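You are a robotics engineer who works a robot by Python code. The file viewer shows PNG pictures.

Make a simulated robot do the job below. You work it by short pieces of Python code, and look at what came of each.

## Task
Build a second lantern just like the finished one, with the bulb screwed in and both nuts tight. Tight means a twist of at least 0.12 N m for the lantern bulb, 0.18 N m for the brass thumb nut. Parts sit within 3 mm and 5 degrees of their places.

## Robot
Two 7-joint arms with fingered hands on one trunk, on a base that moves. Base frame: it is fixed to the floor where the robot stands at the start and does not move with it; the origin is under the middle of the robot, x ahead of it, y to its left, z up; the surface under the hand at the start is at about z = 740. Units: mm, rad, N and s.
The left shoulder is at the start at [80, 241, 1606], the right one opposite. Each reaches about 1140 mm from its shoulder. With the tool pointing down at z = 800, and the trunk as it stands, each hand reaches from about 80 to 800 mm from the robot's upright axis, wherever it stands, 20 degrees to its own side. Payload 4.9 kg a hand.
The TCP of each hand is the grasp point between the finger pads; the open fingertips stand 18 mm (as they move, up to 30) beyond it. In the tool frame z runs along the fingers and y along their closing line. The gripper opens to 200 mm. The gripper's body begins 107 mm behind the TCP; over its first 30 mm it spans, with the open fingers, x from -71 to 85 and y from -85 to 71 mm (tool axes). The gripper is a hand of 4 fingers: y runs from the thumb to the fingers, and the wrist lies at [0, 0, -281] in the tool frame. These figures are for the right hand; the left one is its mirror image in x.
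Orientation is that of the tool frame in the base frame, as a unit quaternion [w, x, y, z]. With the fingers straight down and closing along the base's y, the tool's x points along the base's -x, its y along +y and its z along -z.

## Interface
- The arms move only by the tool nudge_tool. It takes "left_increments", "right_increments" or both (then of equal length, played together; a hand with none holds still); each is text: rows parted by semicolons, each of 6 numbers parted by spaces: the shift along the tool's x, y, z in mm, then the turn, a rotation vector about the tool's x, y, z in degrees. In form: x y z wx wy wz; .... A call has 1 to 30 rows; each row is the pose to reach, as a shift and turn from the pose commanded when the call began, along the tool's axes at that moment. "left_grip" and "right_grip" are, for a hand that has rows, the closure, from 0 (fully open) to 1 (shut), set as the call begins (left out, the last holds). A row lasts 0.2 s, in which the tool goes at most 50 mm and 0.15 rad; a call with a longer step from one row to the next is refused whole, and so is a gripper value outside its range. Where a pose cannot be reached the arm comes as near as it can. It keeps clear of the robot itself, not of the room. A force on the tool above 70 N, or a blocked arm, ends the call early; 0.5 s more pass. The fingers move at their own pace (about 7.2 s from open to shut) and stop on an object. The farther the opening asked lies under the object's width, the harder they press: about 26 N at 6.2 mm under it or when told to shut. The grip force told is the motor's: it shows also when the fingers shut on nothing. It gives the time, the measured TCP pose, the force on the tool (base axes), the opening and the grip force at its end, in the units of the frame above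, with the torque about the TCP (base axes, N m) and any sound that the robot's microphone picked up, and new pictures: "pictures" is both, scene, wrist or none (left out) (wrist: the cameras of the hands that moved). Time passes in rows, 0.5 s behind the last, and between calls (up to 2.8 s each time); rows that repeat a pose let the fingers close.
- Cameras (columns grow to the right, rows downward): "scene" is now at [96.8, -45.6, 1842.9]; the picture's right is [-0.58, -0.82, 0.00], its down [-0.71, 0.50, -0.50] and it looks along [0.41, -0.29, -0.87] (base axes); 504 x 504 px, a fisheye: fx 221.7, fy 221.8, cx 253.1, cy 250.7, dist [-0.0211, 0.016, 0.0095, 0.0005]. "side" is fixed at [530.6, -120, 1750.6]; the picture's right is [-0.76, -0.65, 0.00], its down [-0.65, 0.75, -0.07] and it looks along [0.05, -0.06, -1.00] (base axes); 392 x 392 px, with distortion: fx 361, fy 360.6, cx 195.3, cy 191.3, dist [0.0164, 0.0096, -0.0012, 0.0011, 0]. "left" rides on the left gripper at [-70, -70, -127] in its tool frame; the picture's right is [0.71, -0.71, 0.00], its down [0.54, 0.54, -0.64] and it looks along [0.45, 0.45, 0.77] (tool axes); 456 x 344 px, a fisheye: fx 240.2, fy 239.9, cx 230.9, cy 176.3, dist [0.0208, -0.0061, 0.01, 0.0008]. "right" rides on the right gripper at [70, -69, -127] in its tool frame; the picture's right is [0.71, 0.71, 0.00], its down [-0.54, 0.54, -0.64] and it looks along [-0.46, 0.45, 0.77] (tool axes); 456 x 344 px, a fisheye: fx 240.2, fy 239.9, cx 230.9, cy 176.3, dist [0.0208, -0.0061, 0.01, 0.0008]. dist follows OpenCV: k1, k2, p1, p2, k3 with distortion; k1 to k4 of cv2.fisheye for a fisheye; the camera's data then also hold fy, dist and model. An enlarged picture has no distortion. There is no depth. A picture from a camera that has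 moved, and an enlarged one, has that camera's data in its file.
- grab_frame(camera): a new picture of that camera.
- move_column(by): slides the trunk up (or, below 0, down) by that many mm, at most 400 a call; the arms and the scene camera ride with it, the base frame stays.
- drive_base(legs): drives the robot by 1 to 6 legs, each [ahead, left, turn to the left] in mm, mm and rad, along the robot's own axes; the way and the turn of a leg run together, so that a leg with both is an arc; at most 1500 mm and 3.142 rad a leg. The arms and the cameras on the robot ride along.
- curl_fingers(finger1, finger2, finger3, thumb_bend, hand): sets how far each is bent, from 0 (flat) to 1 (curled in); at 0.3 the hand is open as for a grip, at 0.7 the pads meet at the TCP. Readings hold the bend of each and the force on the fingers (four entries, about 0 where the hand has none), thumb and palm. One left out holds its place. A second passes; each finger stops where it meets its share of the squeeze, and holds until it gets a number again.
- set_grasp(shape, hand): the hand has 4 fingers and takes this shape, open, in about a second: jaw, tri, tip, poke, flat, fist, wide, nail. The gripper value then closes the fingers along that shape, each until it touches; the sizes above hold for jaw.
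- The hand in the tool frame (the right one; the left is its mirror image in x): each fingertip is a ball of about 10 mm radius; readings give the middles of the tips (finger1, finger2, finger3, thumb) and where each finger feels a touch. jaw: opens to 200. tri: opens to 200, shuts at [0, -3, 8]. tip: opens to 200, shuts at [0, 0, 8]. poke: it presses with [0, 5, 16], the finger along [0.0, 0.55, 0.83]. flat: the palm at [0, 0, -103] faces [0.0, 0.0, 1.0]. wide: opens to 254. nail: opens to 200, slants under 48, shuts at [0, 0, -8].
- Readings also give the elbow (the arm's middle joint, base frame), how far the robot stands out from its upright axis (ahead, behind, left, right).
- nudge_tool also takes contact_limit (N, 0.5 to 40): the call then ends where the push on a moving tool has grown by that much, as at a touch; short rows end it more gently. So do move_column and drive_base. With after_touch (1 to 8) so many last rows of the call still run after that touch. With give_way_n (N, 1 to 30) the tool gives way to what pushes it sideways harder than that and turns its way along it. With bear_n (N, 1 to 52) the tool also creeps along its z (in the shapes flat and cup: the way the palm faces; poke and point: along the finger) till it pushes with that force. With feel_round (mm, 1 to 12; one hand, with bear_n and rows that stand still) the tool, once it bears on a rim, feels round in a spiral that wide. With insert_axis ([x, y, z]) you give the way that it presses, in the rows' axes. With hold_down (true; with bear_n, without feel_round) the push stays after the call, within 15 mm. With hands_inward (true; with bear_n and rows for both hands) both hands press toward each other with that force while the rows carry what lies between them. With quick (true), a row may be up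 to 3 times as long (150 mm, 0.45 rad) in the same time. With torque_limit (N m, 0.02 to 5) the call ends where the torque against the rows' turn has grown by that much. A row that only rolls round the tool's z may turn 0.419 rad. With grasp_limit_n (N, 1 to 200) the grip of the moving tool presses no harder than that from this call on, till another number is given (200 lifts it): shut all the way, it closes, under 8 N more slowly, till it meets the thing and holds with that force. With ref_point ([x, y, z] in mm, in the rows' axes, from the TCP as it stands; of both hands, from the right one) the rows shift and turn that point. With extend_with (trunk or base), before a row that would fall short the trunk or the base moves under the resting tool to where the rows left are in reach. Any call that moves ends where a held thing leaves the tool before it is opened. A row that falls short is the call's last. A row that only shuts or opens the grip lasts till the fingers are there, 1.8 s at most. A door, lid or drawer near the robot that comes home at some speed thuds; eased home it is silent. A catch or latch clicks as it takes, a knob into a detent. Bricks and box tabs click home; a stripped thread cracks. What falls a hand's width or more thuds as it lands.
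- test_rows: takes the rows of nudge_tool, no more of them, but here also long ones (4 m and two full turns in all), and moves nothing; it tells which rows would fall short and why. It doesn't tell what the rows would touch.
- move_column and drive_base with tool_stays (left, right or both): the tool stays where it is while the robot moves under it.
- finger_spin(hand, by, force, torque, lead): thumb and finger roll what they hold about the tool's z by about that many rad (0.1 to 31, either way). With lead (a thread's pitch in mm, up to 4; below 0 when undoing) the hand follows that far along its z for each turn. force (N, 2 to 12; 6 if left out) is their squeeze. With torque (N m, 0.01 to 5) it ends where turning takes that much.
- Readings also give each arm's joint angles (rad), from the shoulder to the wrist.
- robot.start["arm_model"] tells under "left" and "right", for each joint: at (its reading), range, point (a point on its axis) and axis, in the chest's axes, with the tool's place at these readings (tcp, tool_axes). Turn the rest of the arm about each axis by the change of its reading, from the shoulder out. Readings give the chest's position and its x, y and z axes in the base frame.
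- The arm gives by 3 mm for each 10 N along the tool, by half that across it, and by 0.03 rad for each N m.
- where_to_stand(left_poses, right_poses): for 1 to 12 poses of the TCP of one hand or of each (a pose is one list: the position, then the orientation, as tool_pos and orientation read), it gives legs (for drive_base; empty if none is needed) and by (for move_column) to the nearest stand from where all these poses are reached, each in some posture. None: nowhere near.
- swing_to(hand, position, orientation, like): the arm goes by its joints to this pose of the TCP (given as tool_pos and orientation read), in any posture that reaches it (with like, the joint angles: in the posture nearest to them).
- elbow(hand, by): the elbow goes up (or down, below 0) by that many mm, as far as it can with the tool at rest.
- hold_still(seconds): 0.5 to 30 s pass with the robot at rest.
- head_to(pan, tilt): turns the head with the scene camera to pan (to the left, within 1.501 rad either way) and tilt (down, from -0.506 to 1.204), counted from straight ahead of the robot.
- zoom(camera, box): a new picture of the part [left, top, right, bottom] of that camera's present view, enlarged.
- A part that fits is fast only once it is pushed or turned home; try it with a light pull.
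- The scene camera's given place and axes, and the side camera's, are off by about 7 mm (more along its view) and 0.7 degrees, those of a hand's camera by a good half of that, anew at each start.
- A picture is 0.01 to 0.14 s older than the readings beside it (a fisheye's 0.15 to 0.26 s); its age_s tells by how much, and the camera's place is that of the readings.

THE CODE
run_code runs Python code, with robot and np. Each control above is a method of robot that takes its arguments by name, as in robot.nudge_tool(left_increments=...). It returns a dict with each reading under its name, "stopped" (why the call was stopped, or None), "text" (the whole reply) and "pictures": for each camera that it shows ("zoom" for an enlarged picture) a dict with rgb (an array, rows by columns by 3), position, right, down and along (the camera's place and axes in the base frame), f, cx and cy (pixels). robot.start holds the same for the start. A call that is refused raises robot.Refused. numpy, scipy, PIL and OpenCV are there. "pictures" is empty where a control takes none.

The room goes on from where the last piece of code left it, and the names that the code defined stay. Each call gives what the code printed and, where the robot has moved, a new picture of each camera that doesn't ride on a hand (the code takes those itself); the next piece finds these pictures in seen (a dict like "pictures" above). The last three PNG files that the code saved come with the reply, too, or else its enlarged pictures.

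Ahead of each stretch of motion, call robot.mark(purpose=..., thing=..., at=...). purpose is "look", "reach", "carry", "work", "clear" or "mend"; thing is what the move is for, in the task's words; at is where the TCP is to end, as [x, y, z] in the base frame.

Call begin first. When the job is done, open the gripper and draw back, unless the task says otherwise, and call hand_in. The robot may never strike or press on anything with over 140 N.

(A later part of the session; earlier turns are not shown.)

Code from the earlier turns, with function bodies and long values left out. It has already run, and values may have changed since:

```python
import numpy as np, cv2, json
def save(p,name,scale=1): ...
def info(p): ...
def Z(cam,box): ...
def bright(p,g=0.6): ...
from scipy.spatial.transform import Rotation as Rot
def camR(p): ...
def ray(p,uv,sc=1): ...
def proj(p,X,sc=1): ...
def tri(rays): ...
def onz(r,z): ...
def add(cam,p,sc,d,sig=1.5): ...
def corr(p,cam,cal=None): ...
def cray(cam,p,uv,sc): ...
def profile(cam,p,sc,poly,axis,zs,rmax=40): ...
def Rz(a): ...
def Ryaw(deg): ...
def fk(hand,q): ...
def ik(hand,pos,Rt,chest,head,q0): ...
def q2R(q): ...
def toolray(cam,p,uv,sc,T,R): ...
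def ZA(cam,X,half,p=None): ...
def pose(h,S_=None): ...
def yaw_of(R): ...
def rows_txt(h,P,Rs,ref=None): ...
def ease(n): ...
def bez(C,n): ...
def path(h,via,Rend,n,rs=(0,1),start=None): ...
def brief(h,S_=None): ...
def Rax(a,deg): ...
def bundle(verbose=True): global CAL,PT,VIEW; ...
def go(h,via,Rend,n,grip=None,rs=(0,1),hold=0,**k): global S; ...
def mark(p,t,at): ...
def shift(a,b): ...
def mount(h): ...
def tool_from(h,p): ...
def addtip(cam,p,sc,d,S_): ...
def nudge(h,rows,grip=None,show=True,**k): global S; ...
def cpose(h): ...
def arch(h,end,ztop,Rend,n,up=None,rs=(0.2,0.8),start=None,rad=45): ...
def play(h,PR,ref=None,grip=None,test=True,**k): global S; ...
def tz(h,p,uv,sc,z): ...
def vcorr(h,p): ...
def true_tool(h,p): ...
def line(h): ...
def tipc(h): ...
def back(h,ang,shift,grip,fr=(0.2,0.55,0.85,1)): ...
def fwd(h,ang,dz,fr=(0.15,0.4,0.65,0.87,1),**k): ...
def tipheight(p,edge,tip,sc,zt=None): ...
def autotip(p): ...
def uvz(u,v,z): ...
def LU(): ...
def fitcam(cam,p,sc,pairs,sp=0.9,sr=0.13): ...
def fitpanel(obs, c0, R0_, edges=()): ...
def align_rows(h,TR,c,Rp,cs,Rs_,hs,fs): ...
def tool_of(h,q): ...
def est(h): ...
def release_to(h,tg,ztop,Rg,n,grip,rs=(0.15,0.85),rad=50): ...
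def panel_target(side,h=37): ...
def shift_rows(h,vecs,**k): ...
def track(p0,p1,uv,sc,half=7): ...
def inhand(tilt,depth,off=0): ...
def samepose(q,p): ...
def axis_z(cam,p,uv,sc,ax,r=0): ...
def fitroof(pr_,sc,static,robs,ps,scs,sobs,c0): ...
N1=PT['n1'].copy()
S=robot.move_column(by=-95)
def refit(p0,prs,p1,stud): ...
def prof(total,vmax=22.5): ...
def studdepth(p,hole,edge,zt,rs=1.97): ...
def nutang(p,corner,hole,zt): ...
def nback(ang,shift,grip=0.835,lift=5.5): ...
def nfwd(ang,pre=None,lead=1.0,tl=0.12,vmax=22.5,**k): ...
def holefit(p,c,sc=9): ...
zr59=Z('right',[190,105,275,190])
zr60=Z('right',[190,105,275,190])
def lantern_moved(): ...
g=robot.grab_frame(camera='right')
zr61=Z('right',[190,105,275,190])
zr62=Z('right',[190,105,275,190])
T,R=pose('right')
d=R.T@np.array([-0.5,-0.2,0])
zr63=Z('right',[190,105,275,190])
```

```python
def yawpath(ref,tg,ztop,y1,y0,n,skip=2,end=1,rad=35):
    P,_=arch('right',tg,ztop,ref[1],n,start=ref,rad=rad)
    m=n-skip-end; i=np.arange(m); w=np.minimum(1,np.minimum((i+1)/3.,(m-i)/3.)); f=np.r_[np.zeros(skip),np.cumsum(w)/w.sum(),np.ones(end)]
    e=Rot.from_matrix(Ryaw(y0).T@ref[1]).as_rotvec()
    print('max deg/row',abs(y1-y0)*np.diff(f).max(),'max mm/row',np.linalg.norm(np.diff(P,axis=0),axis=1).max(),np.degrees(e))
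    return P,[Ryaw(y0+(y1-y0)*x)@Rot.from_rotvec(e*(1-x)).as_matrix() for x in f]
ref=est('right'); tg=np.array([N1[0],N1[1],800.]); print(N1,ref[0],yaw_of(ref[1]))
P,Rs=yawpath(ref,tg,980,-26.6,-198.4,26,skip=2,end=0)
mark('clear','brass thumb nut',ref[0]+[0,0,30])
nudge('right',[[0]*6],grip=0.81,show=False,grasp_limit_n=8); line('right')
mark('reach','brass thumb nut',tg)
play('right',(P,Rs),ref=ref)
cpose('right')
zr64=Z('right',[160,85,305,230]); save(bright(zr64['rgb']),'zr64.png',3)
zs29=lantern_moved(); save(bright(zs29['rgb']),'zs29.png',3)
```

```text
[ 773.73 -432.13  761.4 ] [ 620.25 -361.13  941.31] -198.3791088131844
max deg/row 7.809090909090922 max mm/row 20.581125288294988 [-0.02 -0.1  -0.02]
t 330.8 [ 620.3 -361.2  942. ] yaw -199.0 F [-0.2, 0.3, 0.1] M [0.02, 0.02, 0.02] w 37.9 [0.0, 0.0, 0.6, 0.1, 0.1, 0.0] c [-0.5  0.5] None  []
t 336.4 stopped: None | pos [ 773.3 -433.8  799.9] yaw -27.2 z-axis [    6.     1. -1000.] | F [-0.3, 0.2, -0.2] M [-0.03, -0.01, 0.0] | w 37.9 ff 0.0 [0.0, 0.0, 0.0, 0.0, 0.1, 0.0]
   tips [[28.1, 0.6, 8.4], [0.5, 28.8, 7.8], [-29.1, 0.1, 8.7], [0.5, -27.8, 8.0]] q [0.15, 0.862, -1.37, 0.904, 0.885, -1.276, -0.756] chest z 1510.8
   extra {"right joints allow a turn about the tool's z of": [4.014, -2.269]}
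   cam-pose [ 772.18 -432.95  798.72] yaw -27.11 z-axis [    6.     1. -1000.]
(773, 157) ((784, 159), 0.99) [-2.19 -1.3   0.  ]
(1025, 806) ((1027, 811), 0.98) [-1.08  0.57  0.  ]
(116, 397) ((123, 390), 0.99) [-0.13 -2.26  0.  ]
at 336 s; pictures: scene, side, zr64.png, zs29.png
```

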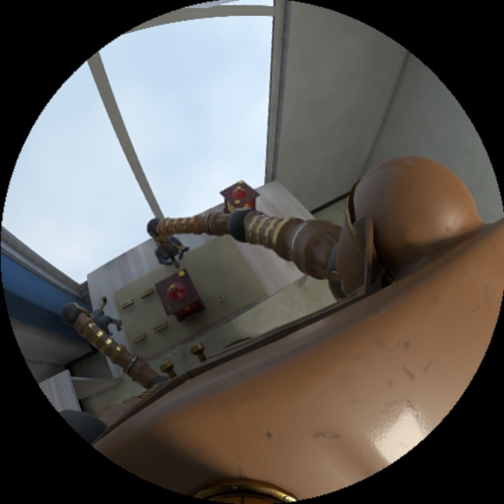

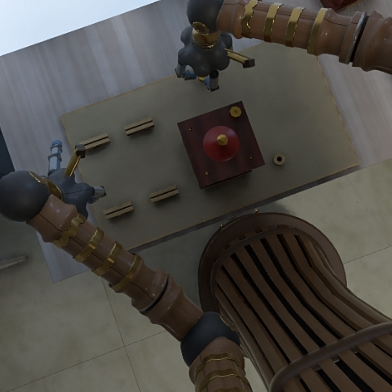

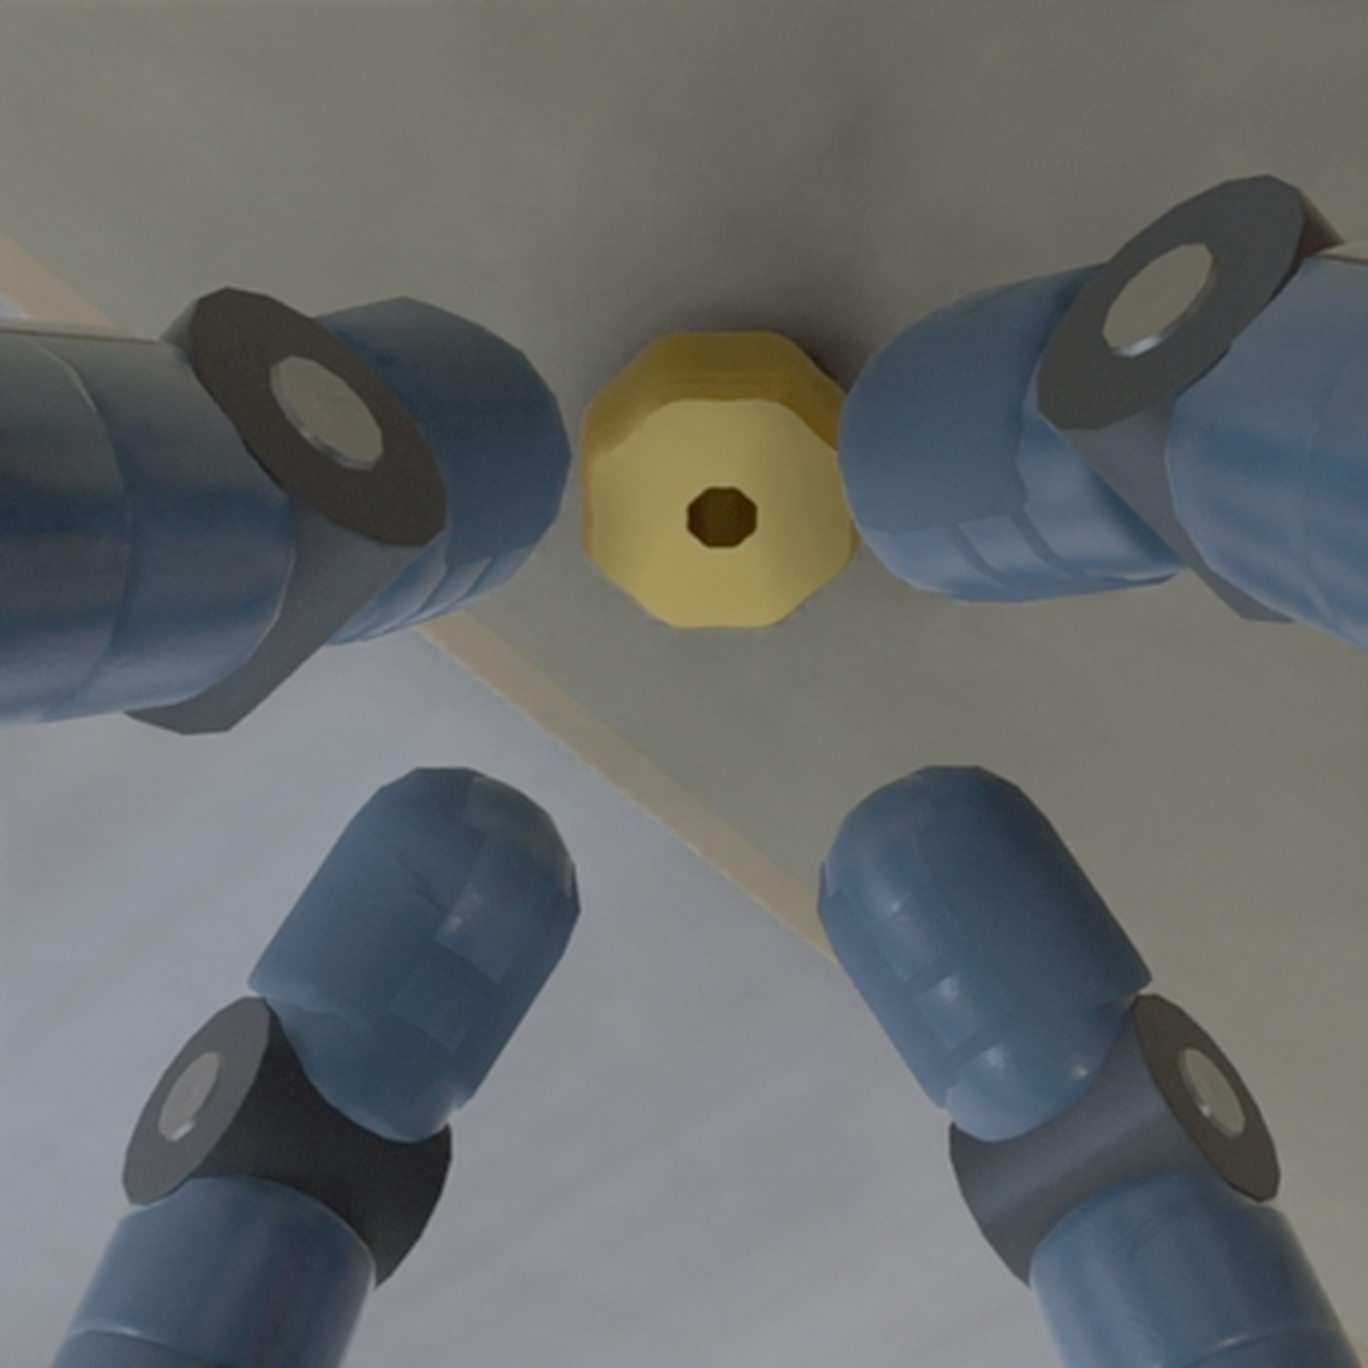

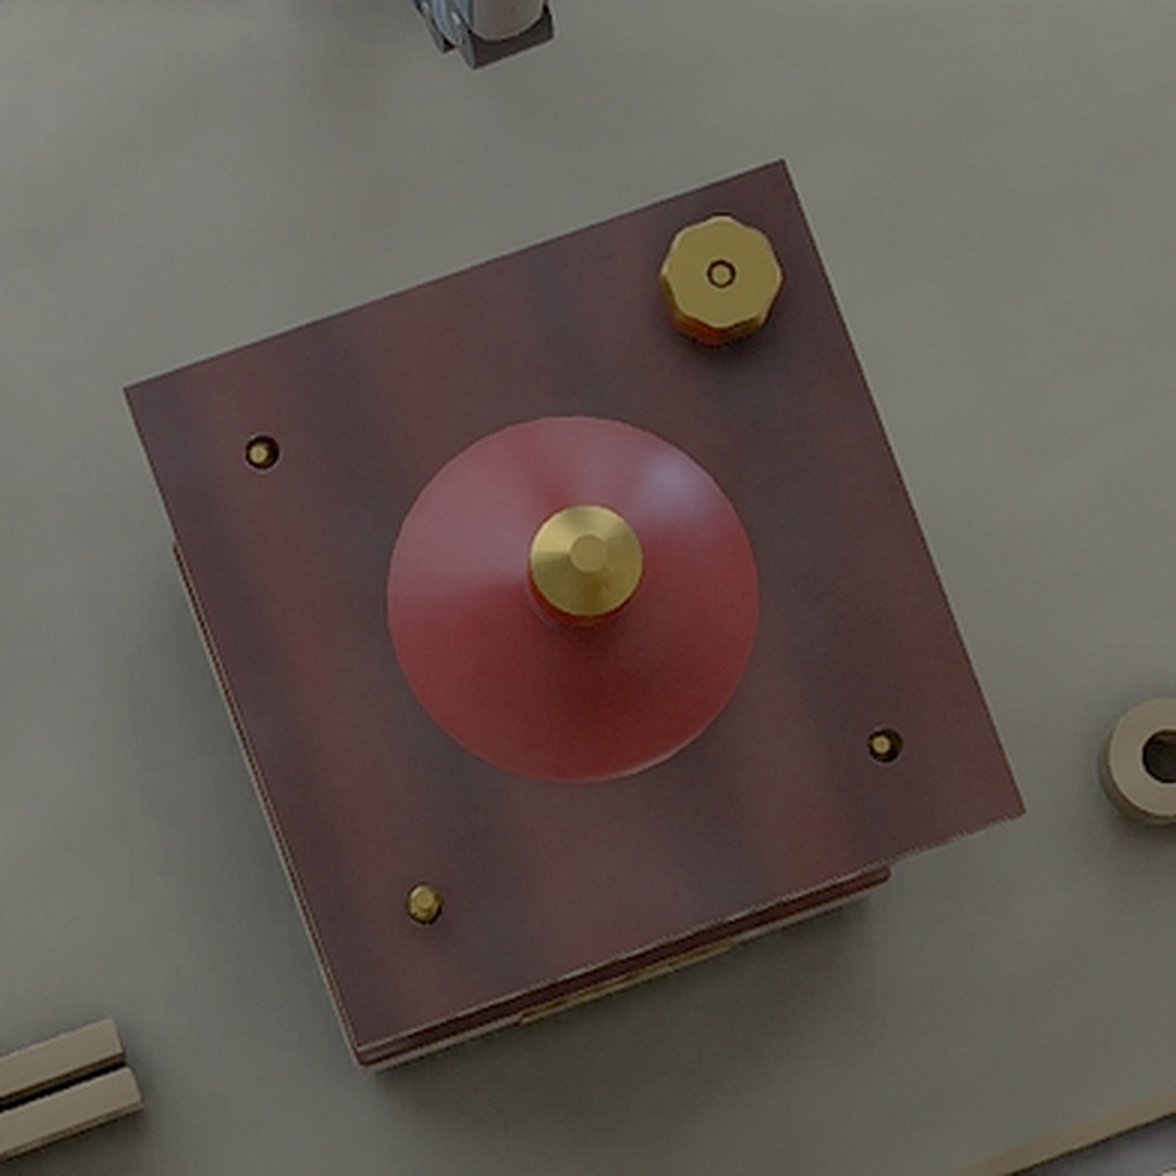

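```python
RC=[onz(cray('side',zs29,uv,3),919.4) for uv in [(784,159),(1027,811),(359,1051),(123,390)]]
BRs=onz(cray('side',zs29,(721,274),3),933.4); FLs=onz(cray('side',zs29,(424,901),3),933.4)
FRs=onz(cray('side',zs29,(881,744),3),918.1); BLs=onz(cray('side',zs29,(259,452),3),918.1)
print(RC,BRs,FLs,FRs,BLs)
c=tz('right',zr64,(722,517),3,38); print(c)
d=c[:2]-np.array([-0.5,0.3])
mark('reach','brass thumb nut',[N1[0],N1[1],767])
rows=[[*(d*f),z,0,0,0] for f,z in [(0.3,4),(0.7,9),(1,14),(1,19),(1,24),(1,28),(1,30.5),(1,32)]]
nudge('right',rows,contact_limit=3,show=False); line('right')
nudge('right',[[0]*6],grip=1,grasp_limit_n=8)
cpose('right')
zr65=Z('right',[190,105,275,190]); save(bright(zr65['rgb']),'zr65.png',3)
```

```text
[array([ 627.38, -397.46,  919.4 ]), array([ 488.16, -319.55,  919.4 ]), array([ 565.78, -179.32,  919.4 ]), array([ 705.49, -257.57,  919.4 ])] [ 619.15 -363.44  933.4 ] [ 576.26 -212.87  933.4 ] [ 522.86 -309.74  918.1 ] [ 673.   -267.43  918.1 ]
[-0.08  2.91 38.  ]
t 339.0 [ 773.7 -431.8  768.9] yaw -27.3 F [0.1, -1.0, 1.8] M [0.0, 0.0, 0.0] w 38.6 [0.7, 0.4, 0.1, 0.0, 0.0, 0.0] c [-0.3  0.5] stopped in row 8 (right hand): the force on the tool changed by as much as was asked; the commanded pose now lies on the row's line, as far along as the tool got  ["stopped in row 8 (right hand): the force on the tool changed by as much as was asked; the commanded pose now lies on the row's line, as far along as the tool got"]
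t 340.2 stopped: None | pos [ 774.1 -431.7  768.9] yaw -27.3 z-axis [    2.    -0. -1000.] | F [0.4, -0.1, 0.5] M [0.02, 0.01, 0.02] | w 21.6 ff 7.5 [8.2, 7.9, 7.1, 0.0, 7.6, 0.0]
   tips [[20.0, 0.0, 8.4], [0.6, 19.3, 8.0], [-21.2, -0.1, 7.6], [-0.1, -20.2, 7.1]] q [0.079, 0.85, -1.344, 0.773, 0.899, -1.204, -0.803] chest z 1510.7
   extra {'left_mean force': [0.16, 0.12, -0.23], 'right_mean force': [-0.34, -0.11, 1.68], 'right_touch': [[14.6, 0.4, 9.7], [-0.1, 12.5, 7.8], [-13.8, -0.2, 8.6], [-0.1, -13.2, 7.7]], "right joints allow a turn about the tool's z of": [4.014, -2.269]}
   cam-pose [ 772.8  -430.18  767.48] yaw -27.25 z-axis [    0.     2. -1000.]
at 340 s; pictures: scene, side, zr65.png
```

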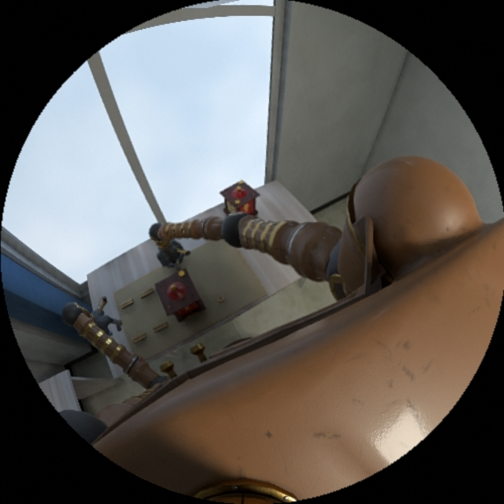

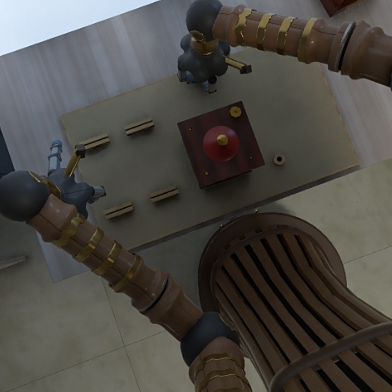

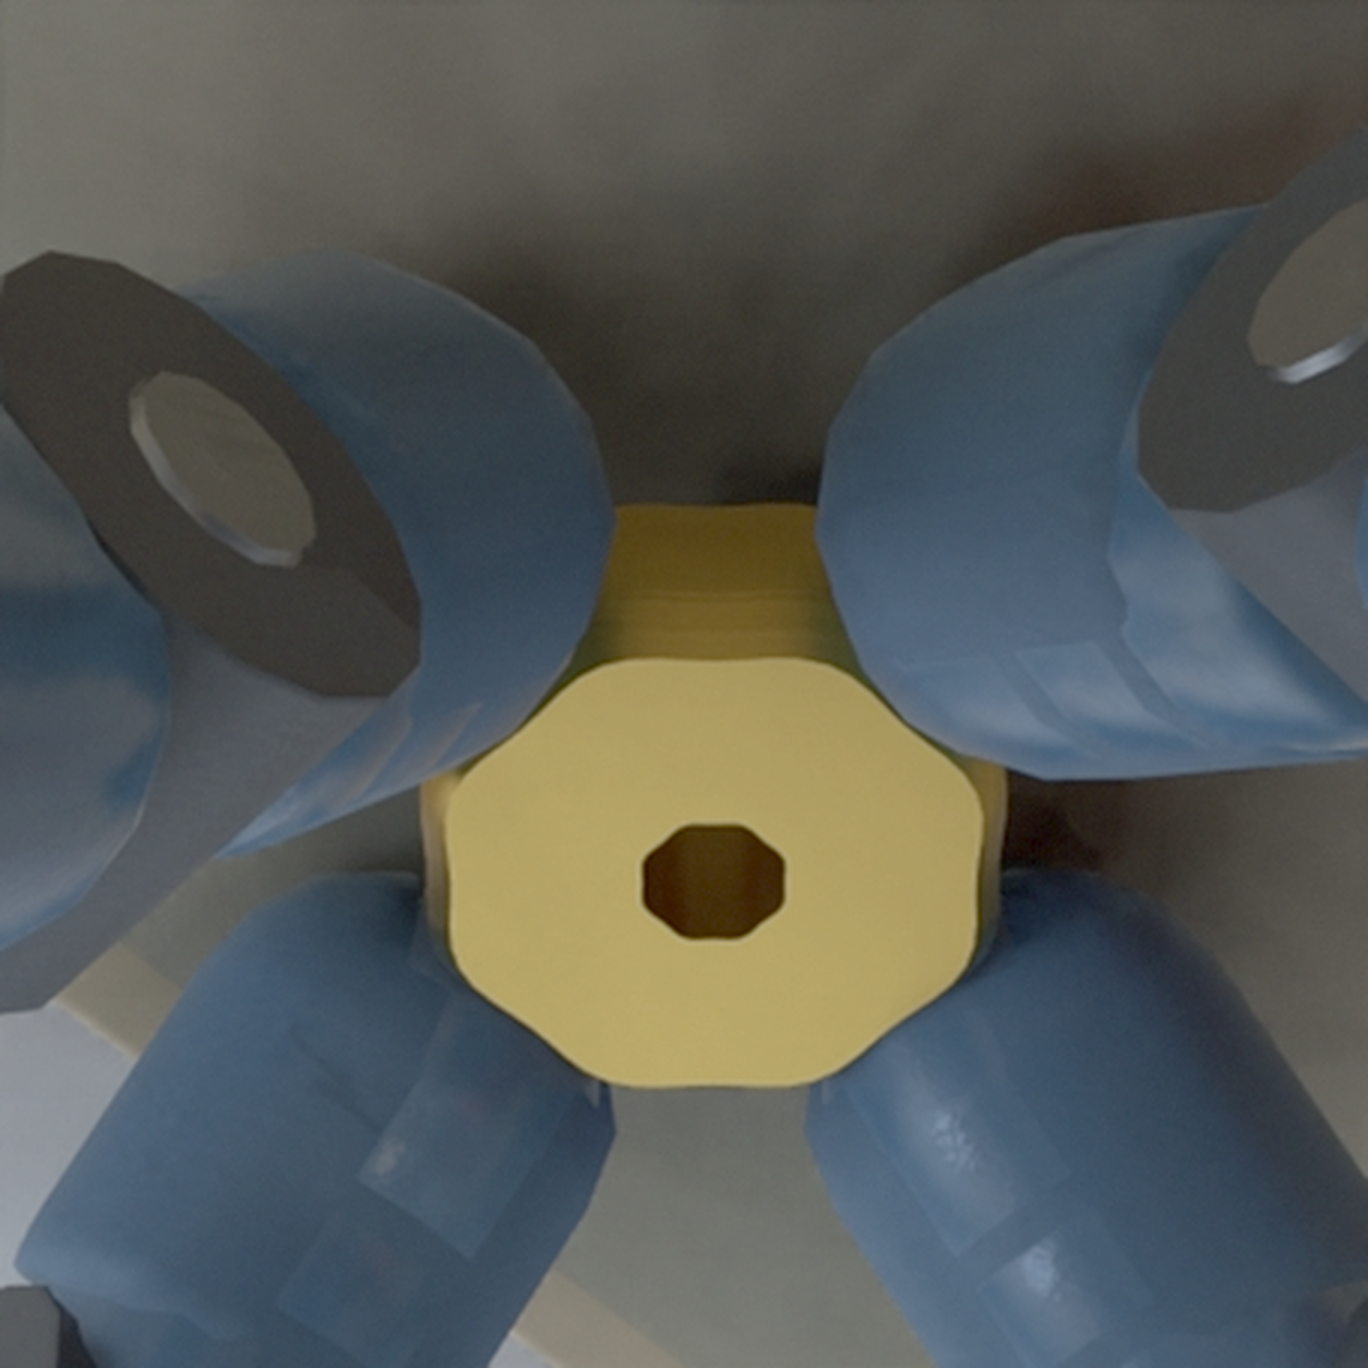

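```python
ref=est('right'); tg=FLs+np.array([0,0,44])-Ryaw(135)@np.array([-0.6,-0.2,0])
P,Rs=yawpath(ref,tg,1003,135,-27.3,25,skip=2,end=0,rad=35)
mark('carry','brass thumb nut',tg)
play('right',(P,Rs),ref=ref)
cpose('right')
zr66=Z('right',[190,105,275,190]); save(bright(zr66['rgb']),'zr66.png',3)
pr66=robot.grab_frame(camera='right')['pictures']['right']; save(bright(pr66['rgb']),'pr66.png',3)
q=corr(pr66,'right')
for X in RC+[BRs,FLs,FRs,BLs]: print(np.round(X,1),np.round(proj(q,X,3)))
```

```text
max deg/row 7.7285714285714375 max mm/row 31.725155104818594 [-0.06 -0.04 -0.03]
t 345.7 stopped: None | pos [ 576.8 -215.2  979.3] yaw -225.0 z-axis [    0.    -0. -1000.] | F [0.1, 0.7, -0.2] M [0.02, -0.01, -0.02] | w 21.6 ff 8.4 [8.2, 7.9, 7.5, 0.0, 7.8, 0.1]
   tips [[20.0, 0.0, 8.4], [0.6, 19.3, 8.0], [-21.2, -0.1, 7.6], [-0.1, -20.2, 7.1]] q [0.239, 1.148, -1.824, 1.888, 1.087, -1.482, -2.646] chest z 1511.1
   extra {'right_touch': [[13.0, -0.5, 8.0], [0.0, 13.4, 7.7], [-12.9, -0.5, 7.3], [0.5, -13.4, 8.4]], "right joints allow a turn about the tool's z of": [6.109, -0.524]}
   cam-pose [ 576.37 -214.82  978.81] yaw -224.89 z-axis [   -1.     0. -1000.]
[ 627.4 -397.5  919.4] [1271.  260.]
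[ 488.2 -319.5  919.4] [974. 579.]
[ 565.8 -179.3  919.4] [585. 398.]
[ 705.5 -257.6  919.4] [890. -98.]
[ 619.2 -363.4  933.4] [1212.  286.]
[ 576.3 -212.9  933.4] [697. 390.]
[ 522.9 -309.7  918.1] [971. 507.]
[ 673.  -267.4  918.1] [920.  33.]
at 346 s; pictures: scene, side, zr66.png, pr66.png
```

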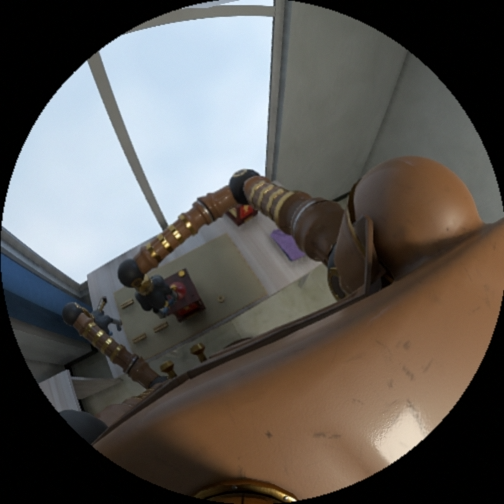

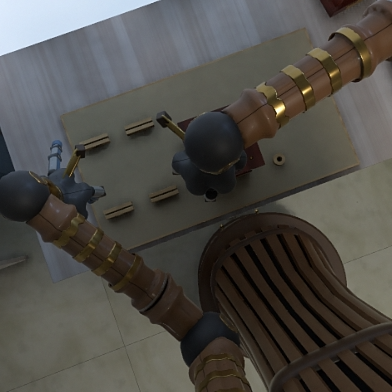

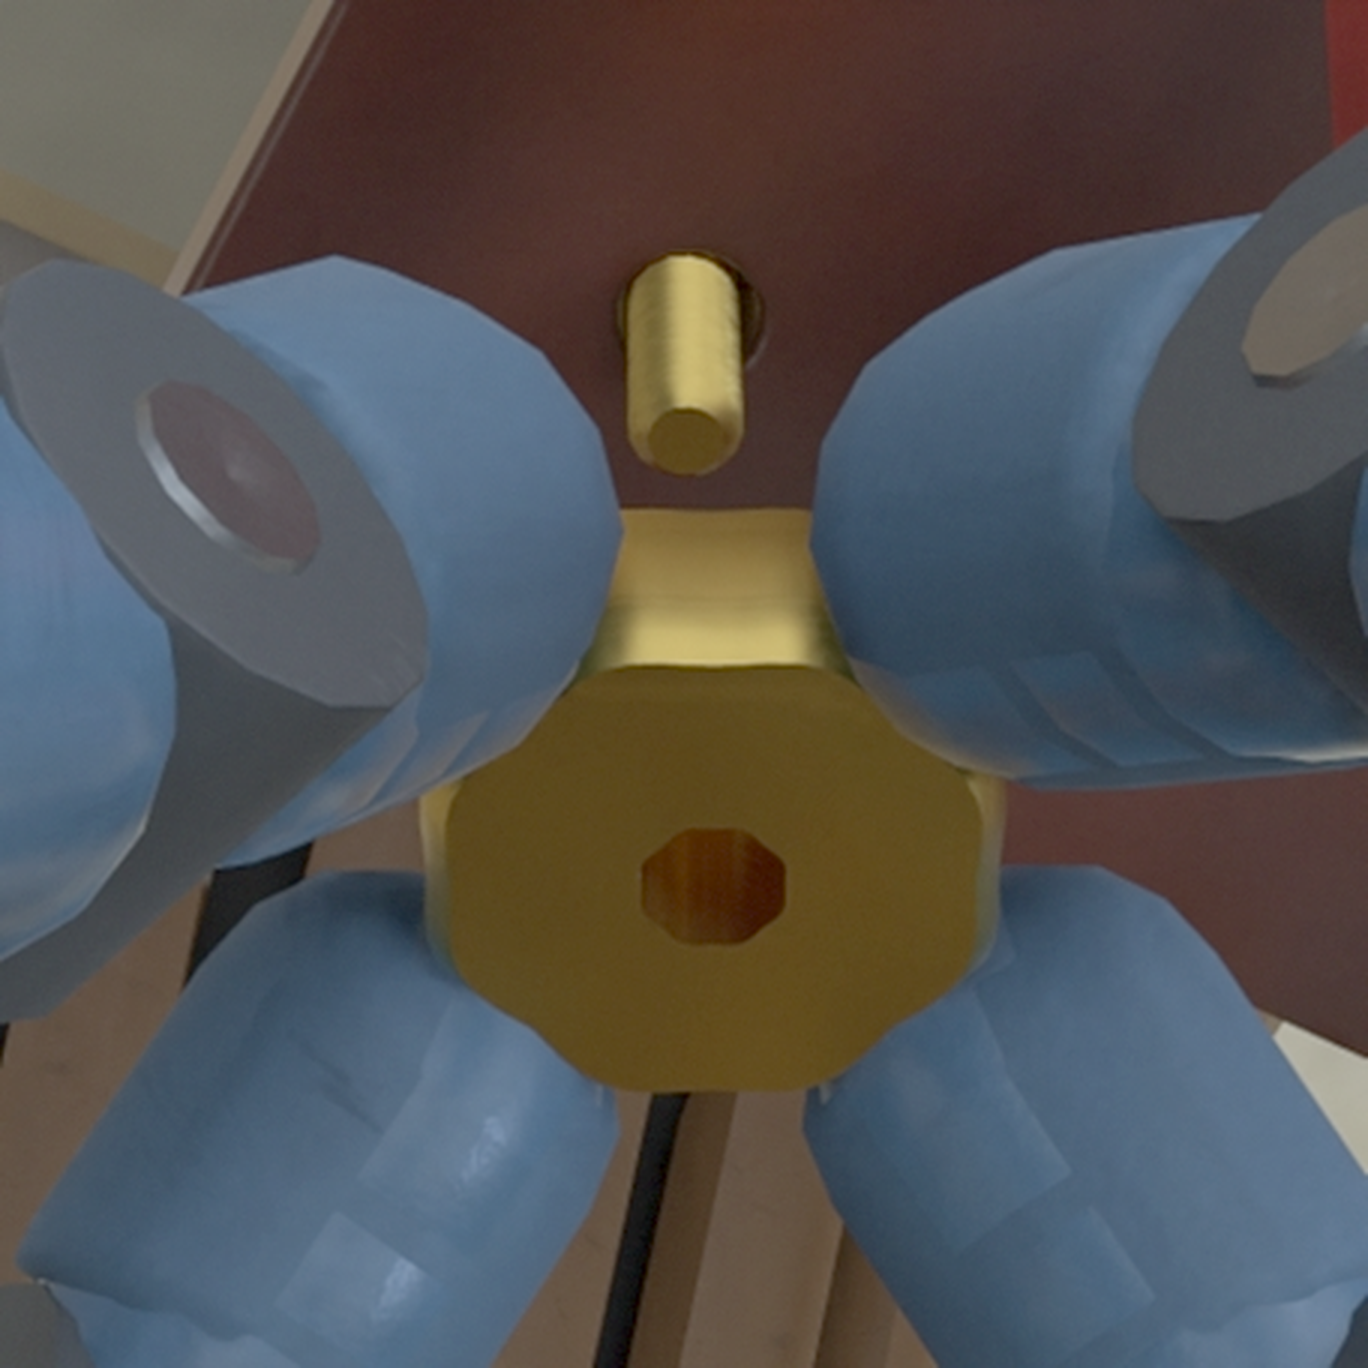

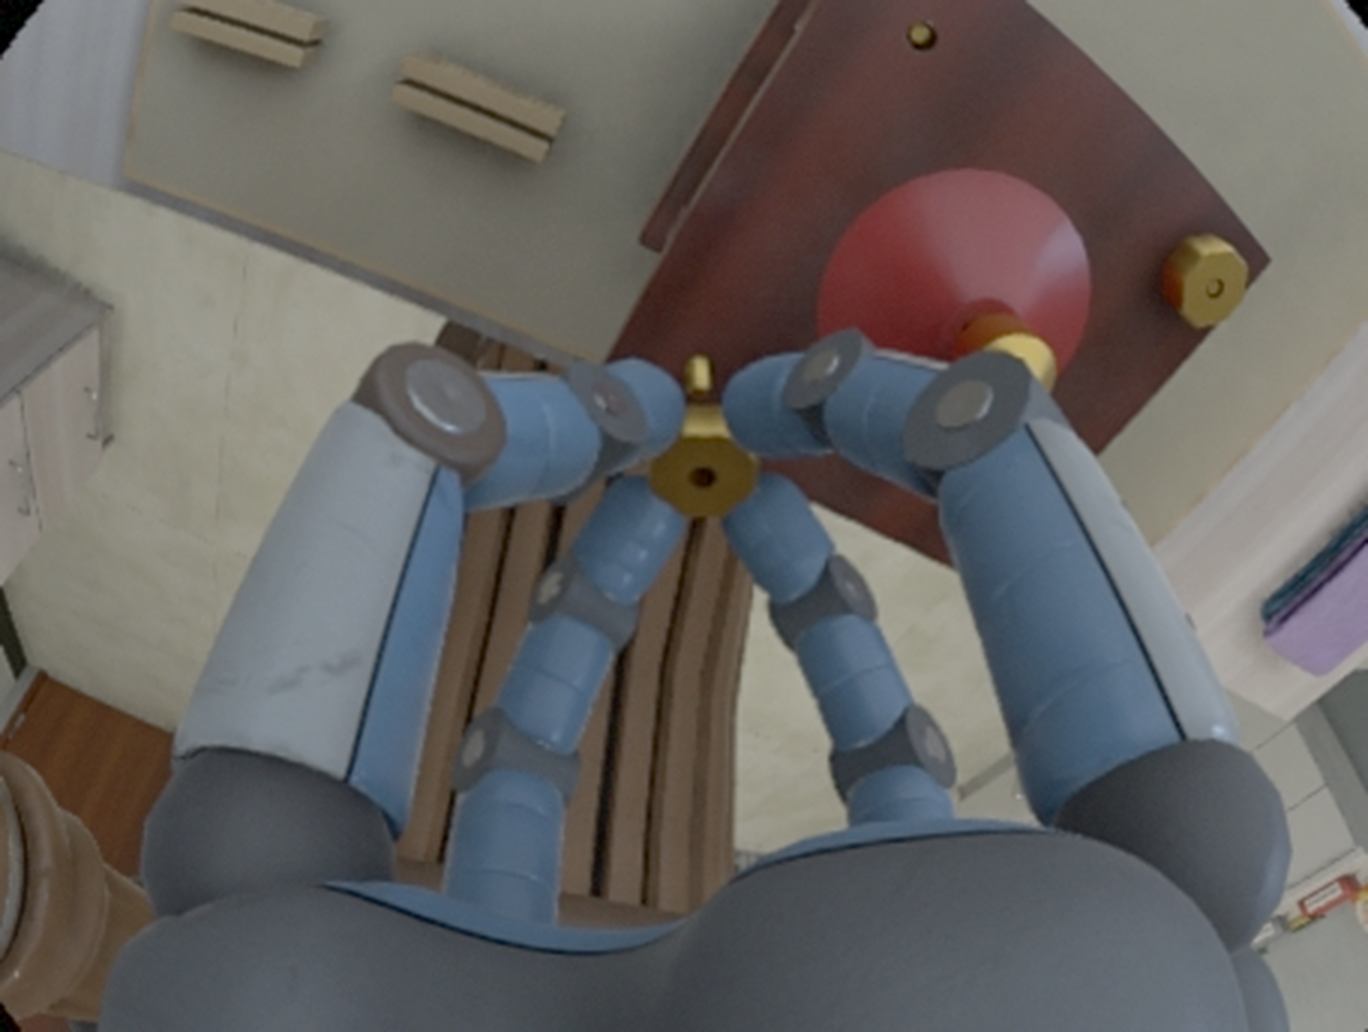

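```python
uvs=proj(pr66,onz(ray(zr66,(686,442),3),933.4),3); print(uvs)
q66=fitcam('right',pr66,3,[(RC[0],(1271,261)),(BRs,(1214,287)),(FLs,uvs),(BLs,(920,33))])
T,R=tool_of('right',q66); st=R.T@(FLs-T); print(T,yaw_of(R),R[:,2]*1000,st,tz('right',zr66,(686,442),3,st[2]))
for z in (5,5.7,6.5): print(tz('right',zr66,(713,886),3,z))
```

```text
[699.12 394.18]
right view corr [-0.39 -0.72  0.36  0.07 -0.01  0.15] res [0.3  0.17 0.44 0.39]
[ 576.84 -214.44  977.94] -225.00894832632284 [    0.17    -1.4  -1000.  ] [-1.58 -0.74 44.54] [-1.69 -0.26 44.54]
[-0.89  0.09  5.  ]
[-1.25  0.46  5.7 ]
[-1.65  0.89  6.5 ]
at 346 s; pictures: none, as the robot has not moved
```

```python
d=np.array([-0.55,-0.8])
mark('carry','brass thumb nut',T+R@np.array([*d,34]))
rows=[[*(d*f),z,0,0,0] for f,z in [(0.3,4),(0.7,9),(1,14),(1,18.5),(1,22),(1,24),(1,26),(1,28),(1,30),(1,31.5),(1,33),(1,34.5),(1,36),(1,37.5)]]
nudge('right',rows,contact_limit=3)
cpose('right')
zr67=Z('right',[190,105,275,190]); save(bright(zr67['rgb']),'zr67.png',3)
```

```text
t 348.7 stopped: stopped in row 13 (right hand): the force on the tool changed by as much as was asked; the commanded pose now lies on the row's line, as far along as the tool got | pos [ 575.8 -213.4  945.6] yaw -225.0 z-axis [    2.     4. -1000.] | F [0.7, 1.1, -2.7] M [0.01, -0.01, -0.02] | w 21.6 ff 8.6 [8.2, 6.7, 7.6, 0.0, 8.0, 0.0]
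   tips [[19.6, -0.7, 8.0], [0.6, 19.3, 8.0], [-21.2, -0.1, 7.6], [-0.9, -20.8, 8.2]] q [0.237, 1.114, -1.864, 1.845, 1.042, -1.436, -2.662] chest z 1511.1
   extra {'right_touch': [[12.8, 0.2, 7.4], [-0.2, 13.1, 7.6], [-13.1, 0.5, 8.6], [0.8, -13.5, 7.6]], "right joints allow a turn about the tool's z of": [6.283, -0.524], 'stopped in row 13 (right hand)': "the force on the tool changed by as much as was asked; the commanded pose now lies on the row's line, as far along as the tool got"}
   cam-pose [ 576.26 -214.34  945.61] yaw -224.92 z-axis [    2.     3. -1000.]
at 349 s; pictures: scene, side, zr67.png
```

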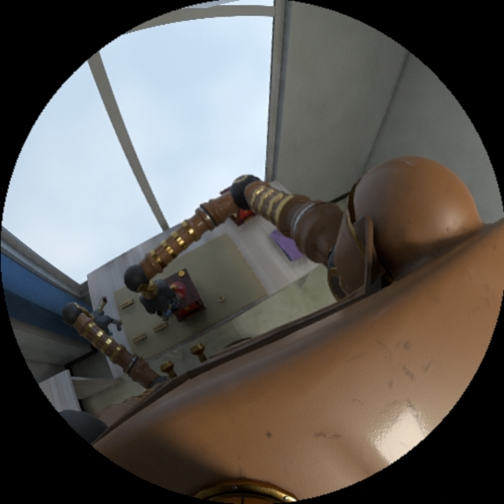

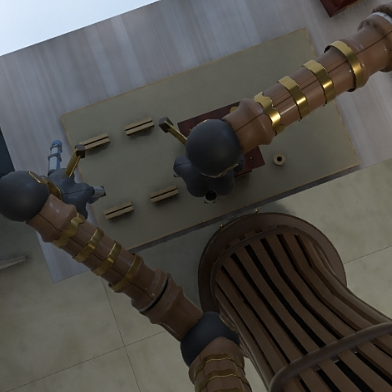

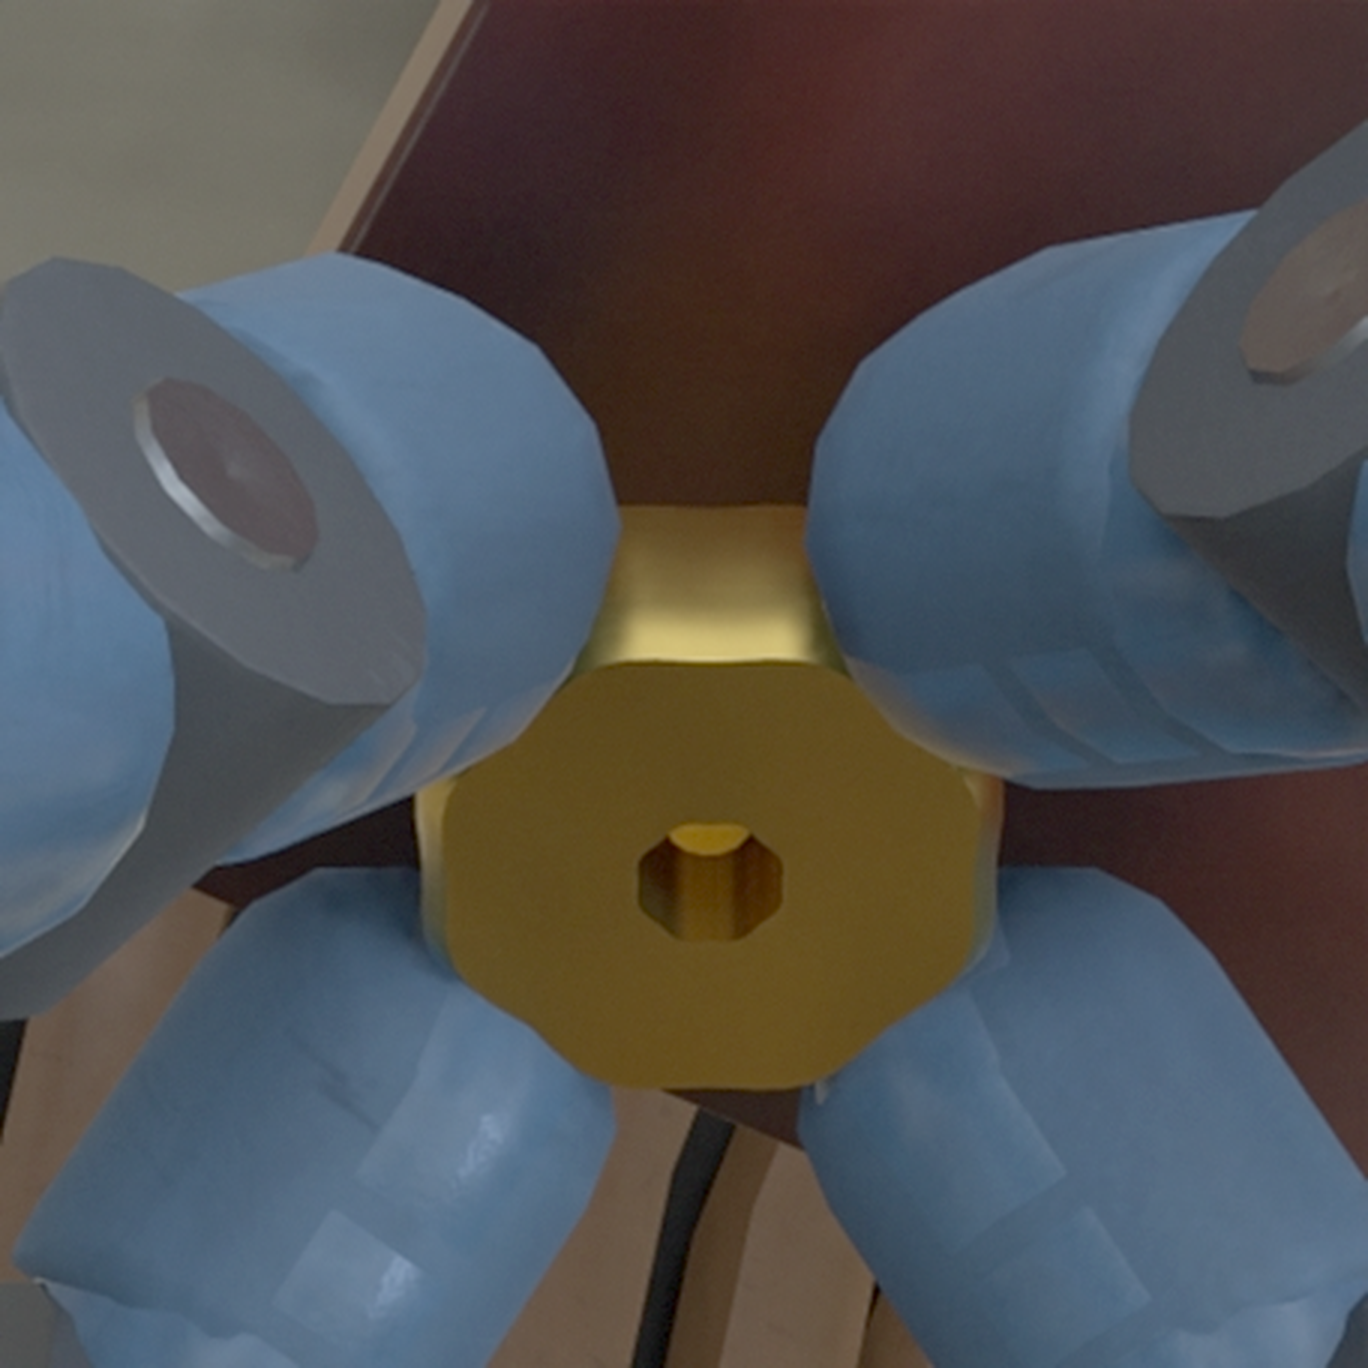

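```python
studdepth(zr67,(710,882),(709,856),5.5)
mark('work','brass thumb nut',[576.3,-212.9,943])
fr=prof(350); rows=[[-0.7*min(1,4*f),-0.6*min(1,4*f),0.9*min(1,8*f)+1.0*f,0,0,350*f] for f in fr]
print(robot.test_rows(right_increments='; '.join(' '.join('%.2f'%x for x in r) for r in rows))['text'][:200])
nudge('right',rows,torque_limit=0.15,show=False); line('right'); print(S['right_joint angles'],S["right joints allow a turn about the tool's z of"],S['right_elbow'])
cpose('right')
zr68=Z('right',[190,105,275,190]); save(bright(zr68['rgb']),'zr68.png',3)
```

```text
centre [-1.08  0.1   5.5 ] stud top under nut top 4.7
every row is in reach
right fingertips at the last pose, as now bent (base frame): [[594.0, -223.0, 936.0], [565.0, -229.0, 936.0], [559.0, -201.0, 936.0], [589.0, -195.0, 936.0]]
t 353.0 [ 576.6 -213.8  943.5] yaw -215.0 F [0.6, -1.7, 0.6] M [-0.04, -0.03, 0.05] w 21.7 [8.2, 8.4, 6.6, 0.0, 6.7, 0.0] c [-0.6  0.2] None  []
[-0.126, 0.255, -0.745, 1.834, 0.187, -2.016, 2.674] [0.349, -6.283] [224.3, -389.4, 1085.5]
   cam-pose [ 575.23 -212.87  944.25] yaw -214.96 z-axis [   -1.    -1. -1000.]
at 353 s; pictures: scene, side, zr68.png
```

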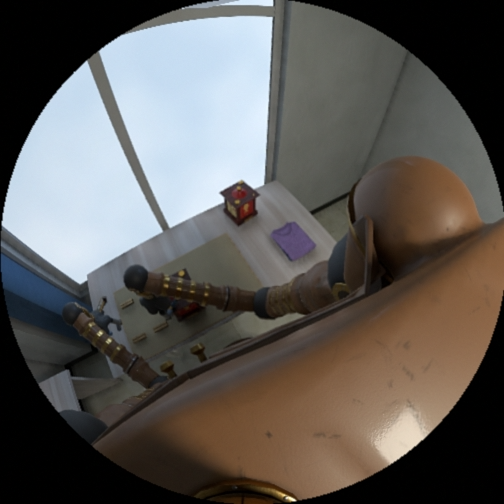

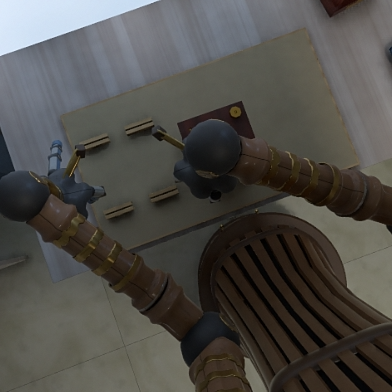

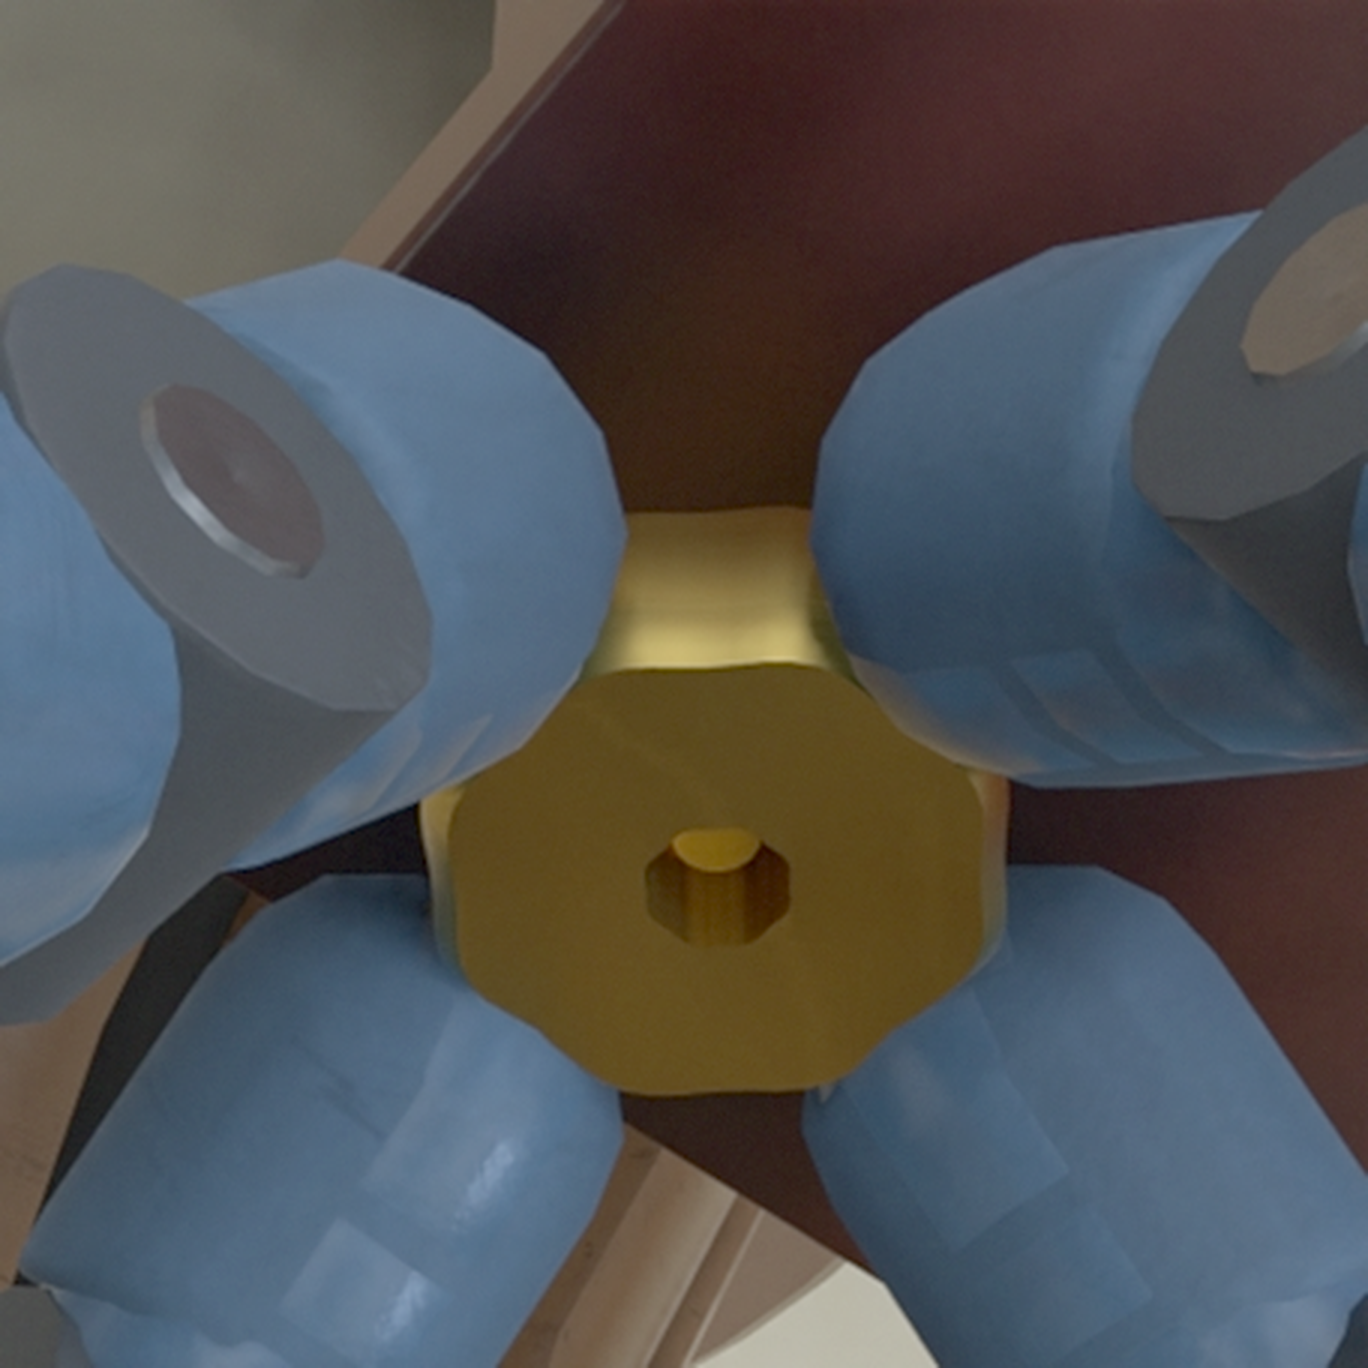

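```python
studdepth(zr68,(717,887),(716,873),5.5)
nback(362,[-0.1,0.3,0],lift=5); nfwd(360,tl=0.12)
zr69=Z('right',[190,105,275,190]); save(bright(zr69['rgb']),'zr69.png',3); cpose('right')
if not S['stopped'] and np.linalg.norm(S['right_force'])<5:
    nback(362,[0,0,0],lift=5); nfwd(360,tl=0.12)
    zr70=Z('right',[190,105,275,190]); save(bright(zr70['rgb']),'zr70.png',3); cpose('right')
```

```text
centre [-1.06  0.52  5.5 ] stud top under nut top 3.7
t 358.2 [ 576.8 -213.3  943. ] yaw -213.0 F [0.2, 0.0, -1.3] M [-0.01, 0.01, -0.04] w 32.7 [0.0, 0.0, 0.1, 0.1, 0.0, 0.1] c [0.5 1. ] None  []
   q [0.166, 1.281, -1.99, 1.836, 1.162, -1.262, -2.787]
t 363.0 [ 576.3 -212.2  943. ] yaw -213.5 F [1.3, -2.4, 0.7] M [0.0, -0.01, 0.03] w 21.7 [6.2, 6.7, 5.1, 0.0, 6.5, 0.0] c [0.  0.4] None  []
   q [-0.045, 0.272, -0.846, 1.833, 0.222, -2.004, 2.679]
   cam-pose [ 577.09 -212.63  942.27] yaw -213.40 z-axis [   -2.    -1. -1000.]
t 368.1 [ 576.9 -211.9  943.5] yaw -210.9 F [0.3, 1.0, -0.2] M [-0.04, 0.02, -0.01] w 32.9 [0.0, 0.0, 0.1, 0.0, 0.1, 0.0] c [ 0.2 -0. ] None  []
   q [0.161, 1.283, -1.993, 1.834, 1.161, -1.26, -2.817]
t 373.0 [ 575.6 -212.8  940.9] yaw -211.3 F [-1.0, 3.6, -0.5] M [0.02, 0.0, 0.03] w 20.6 [6.3, 6.3, 8.6, 0.0, 8.2, 0.0] c [0.4 0.2] None  []
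   q [-0.045, 0.271, -0.845, 1.833, 0.223, -2.002, 2.639]
   cam-pose [ 575.37 -211.29  940.47] yaw -211.17 z-axis [   -0.     3. -1000.]
at 373 s; pictures: scene, side, zr69.png, zr70.png
```

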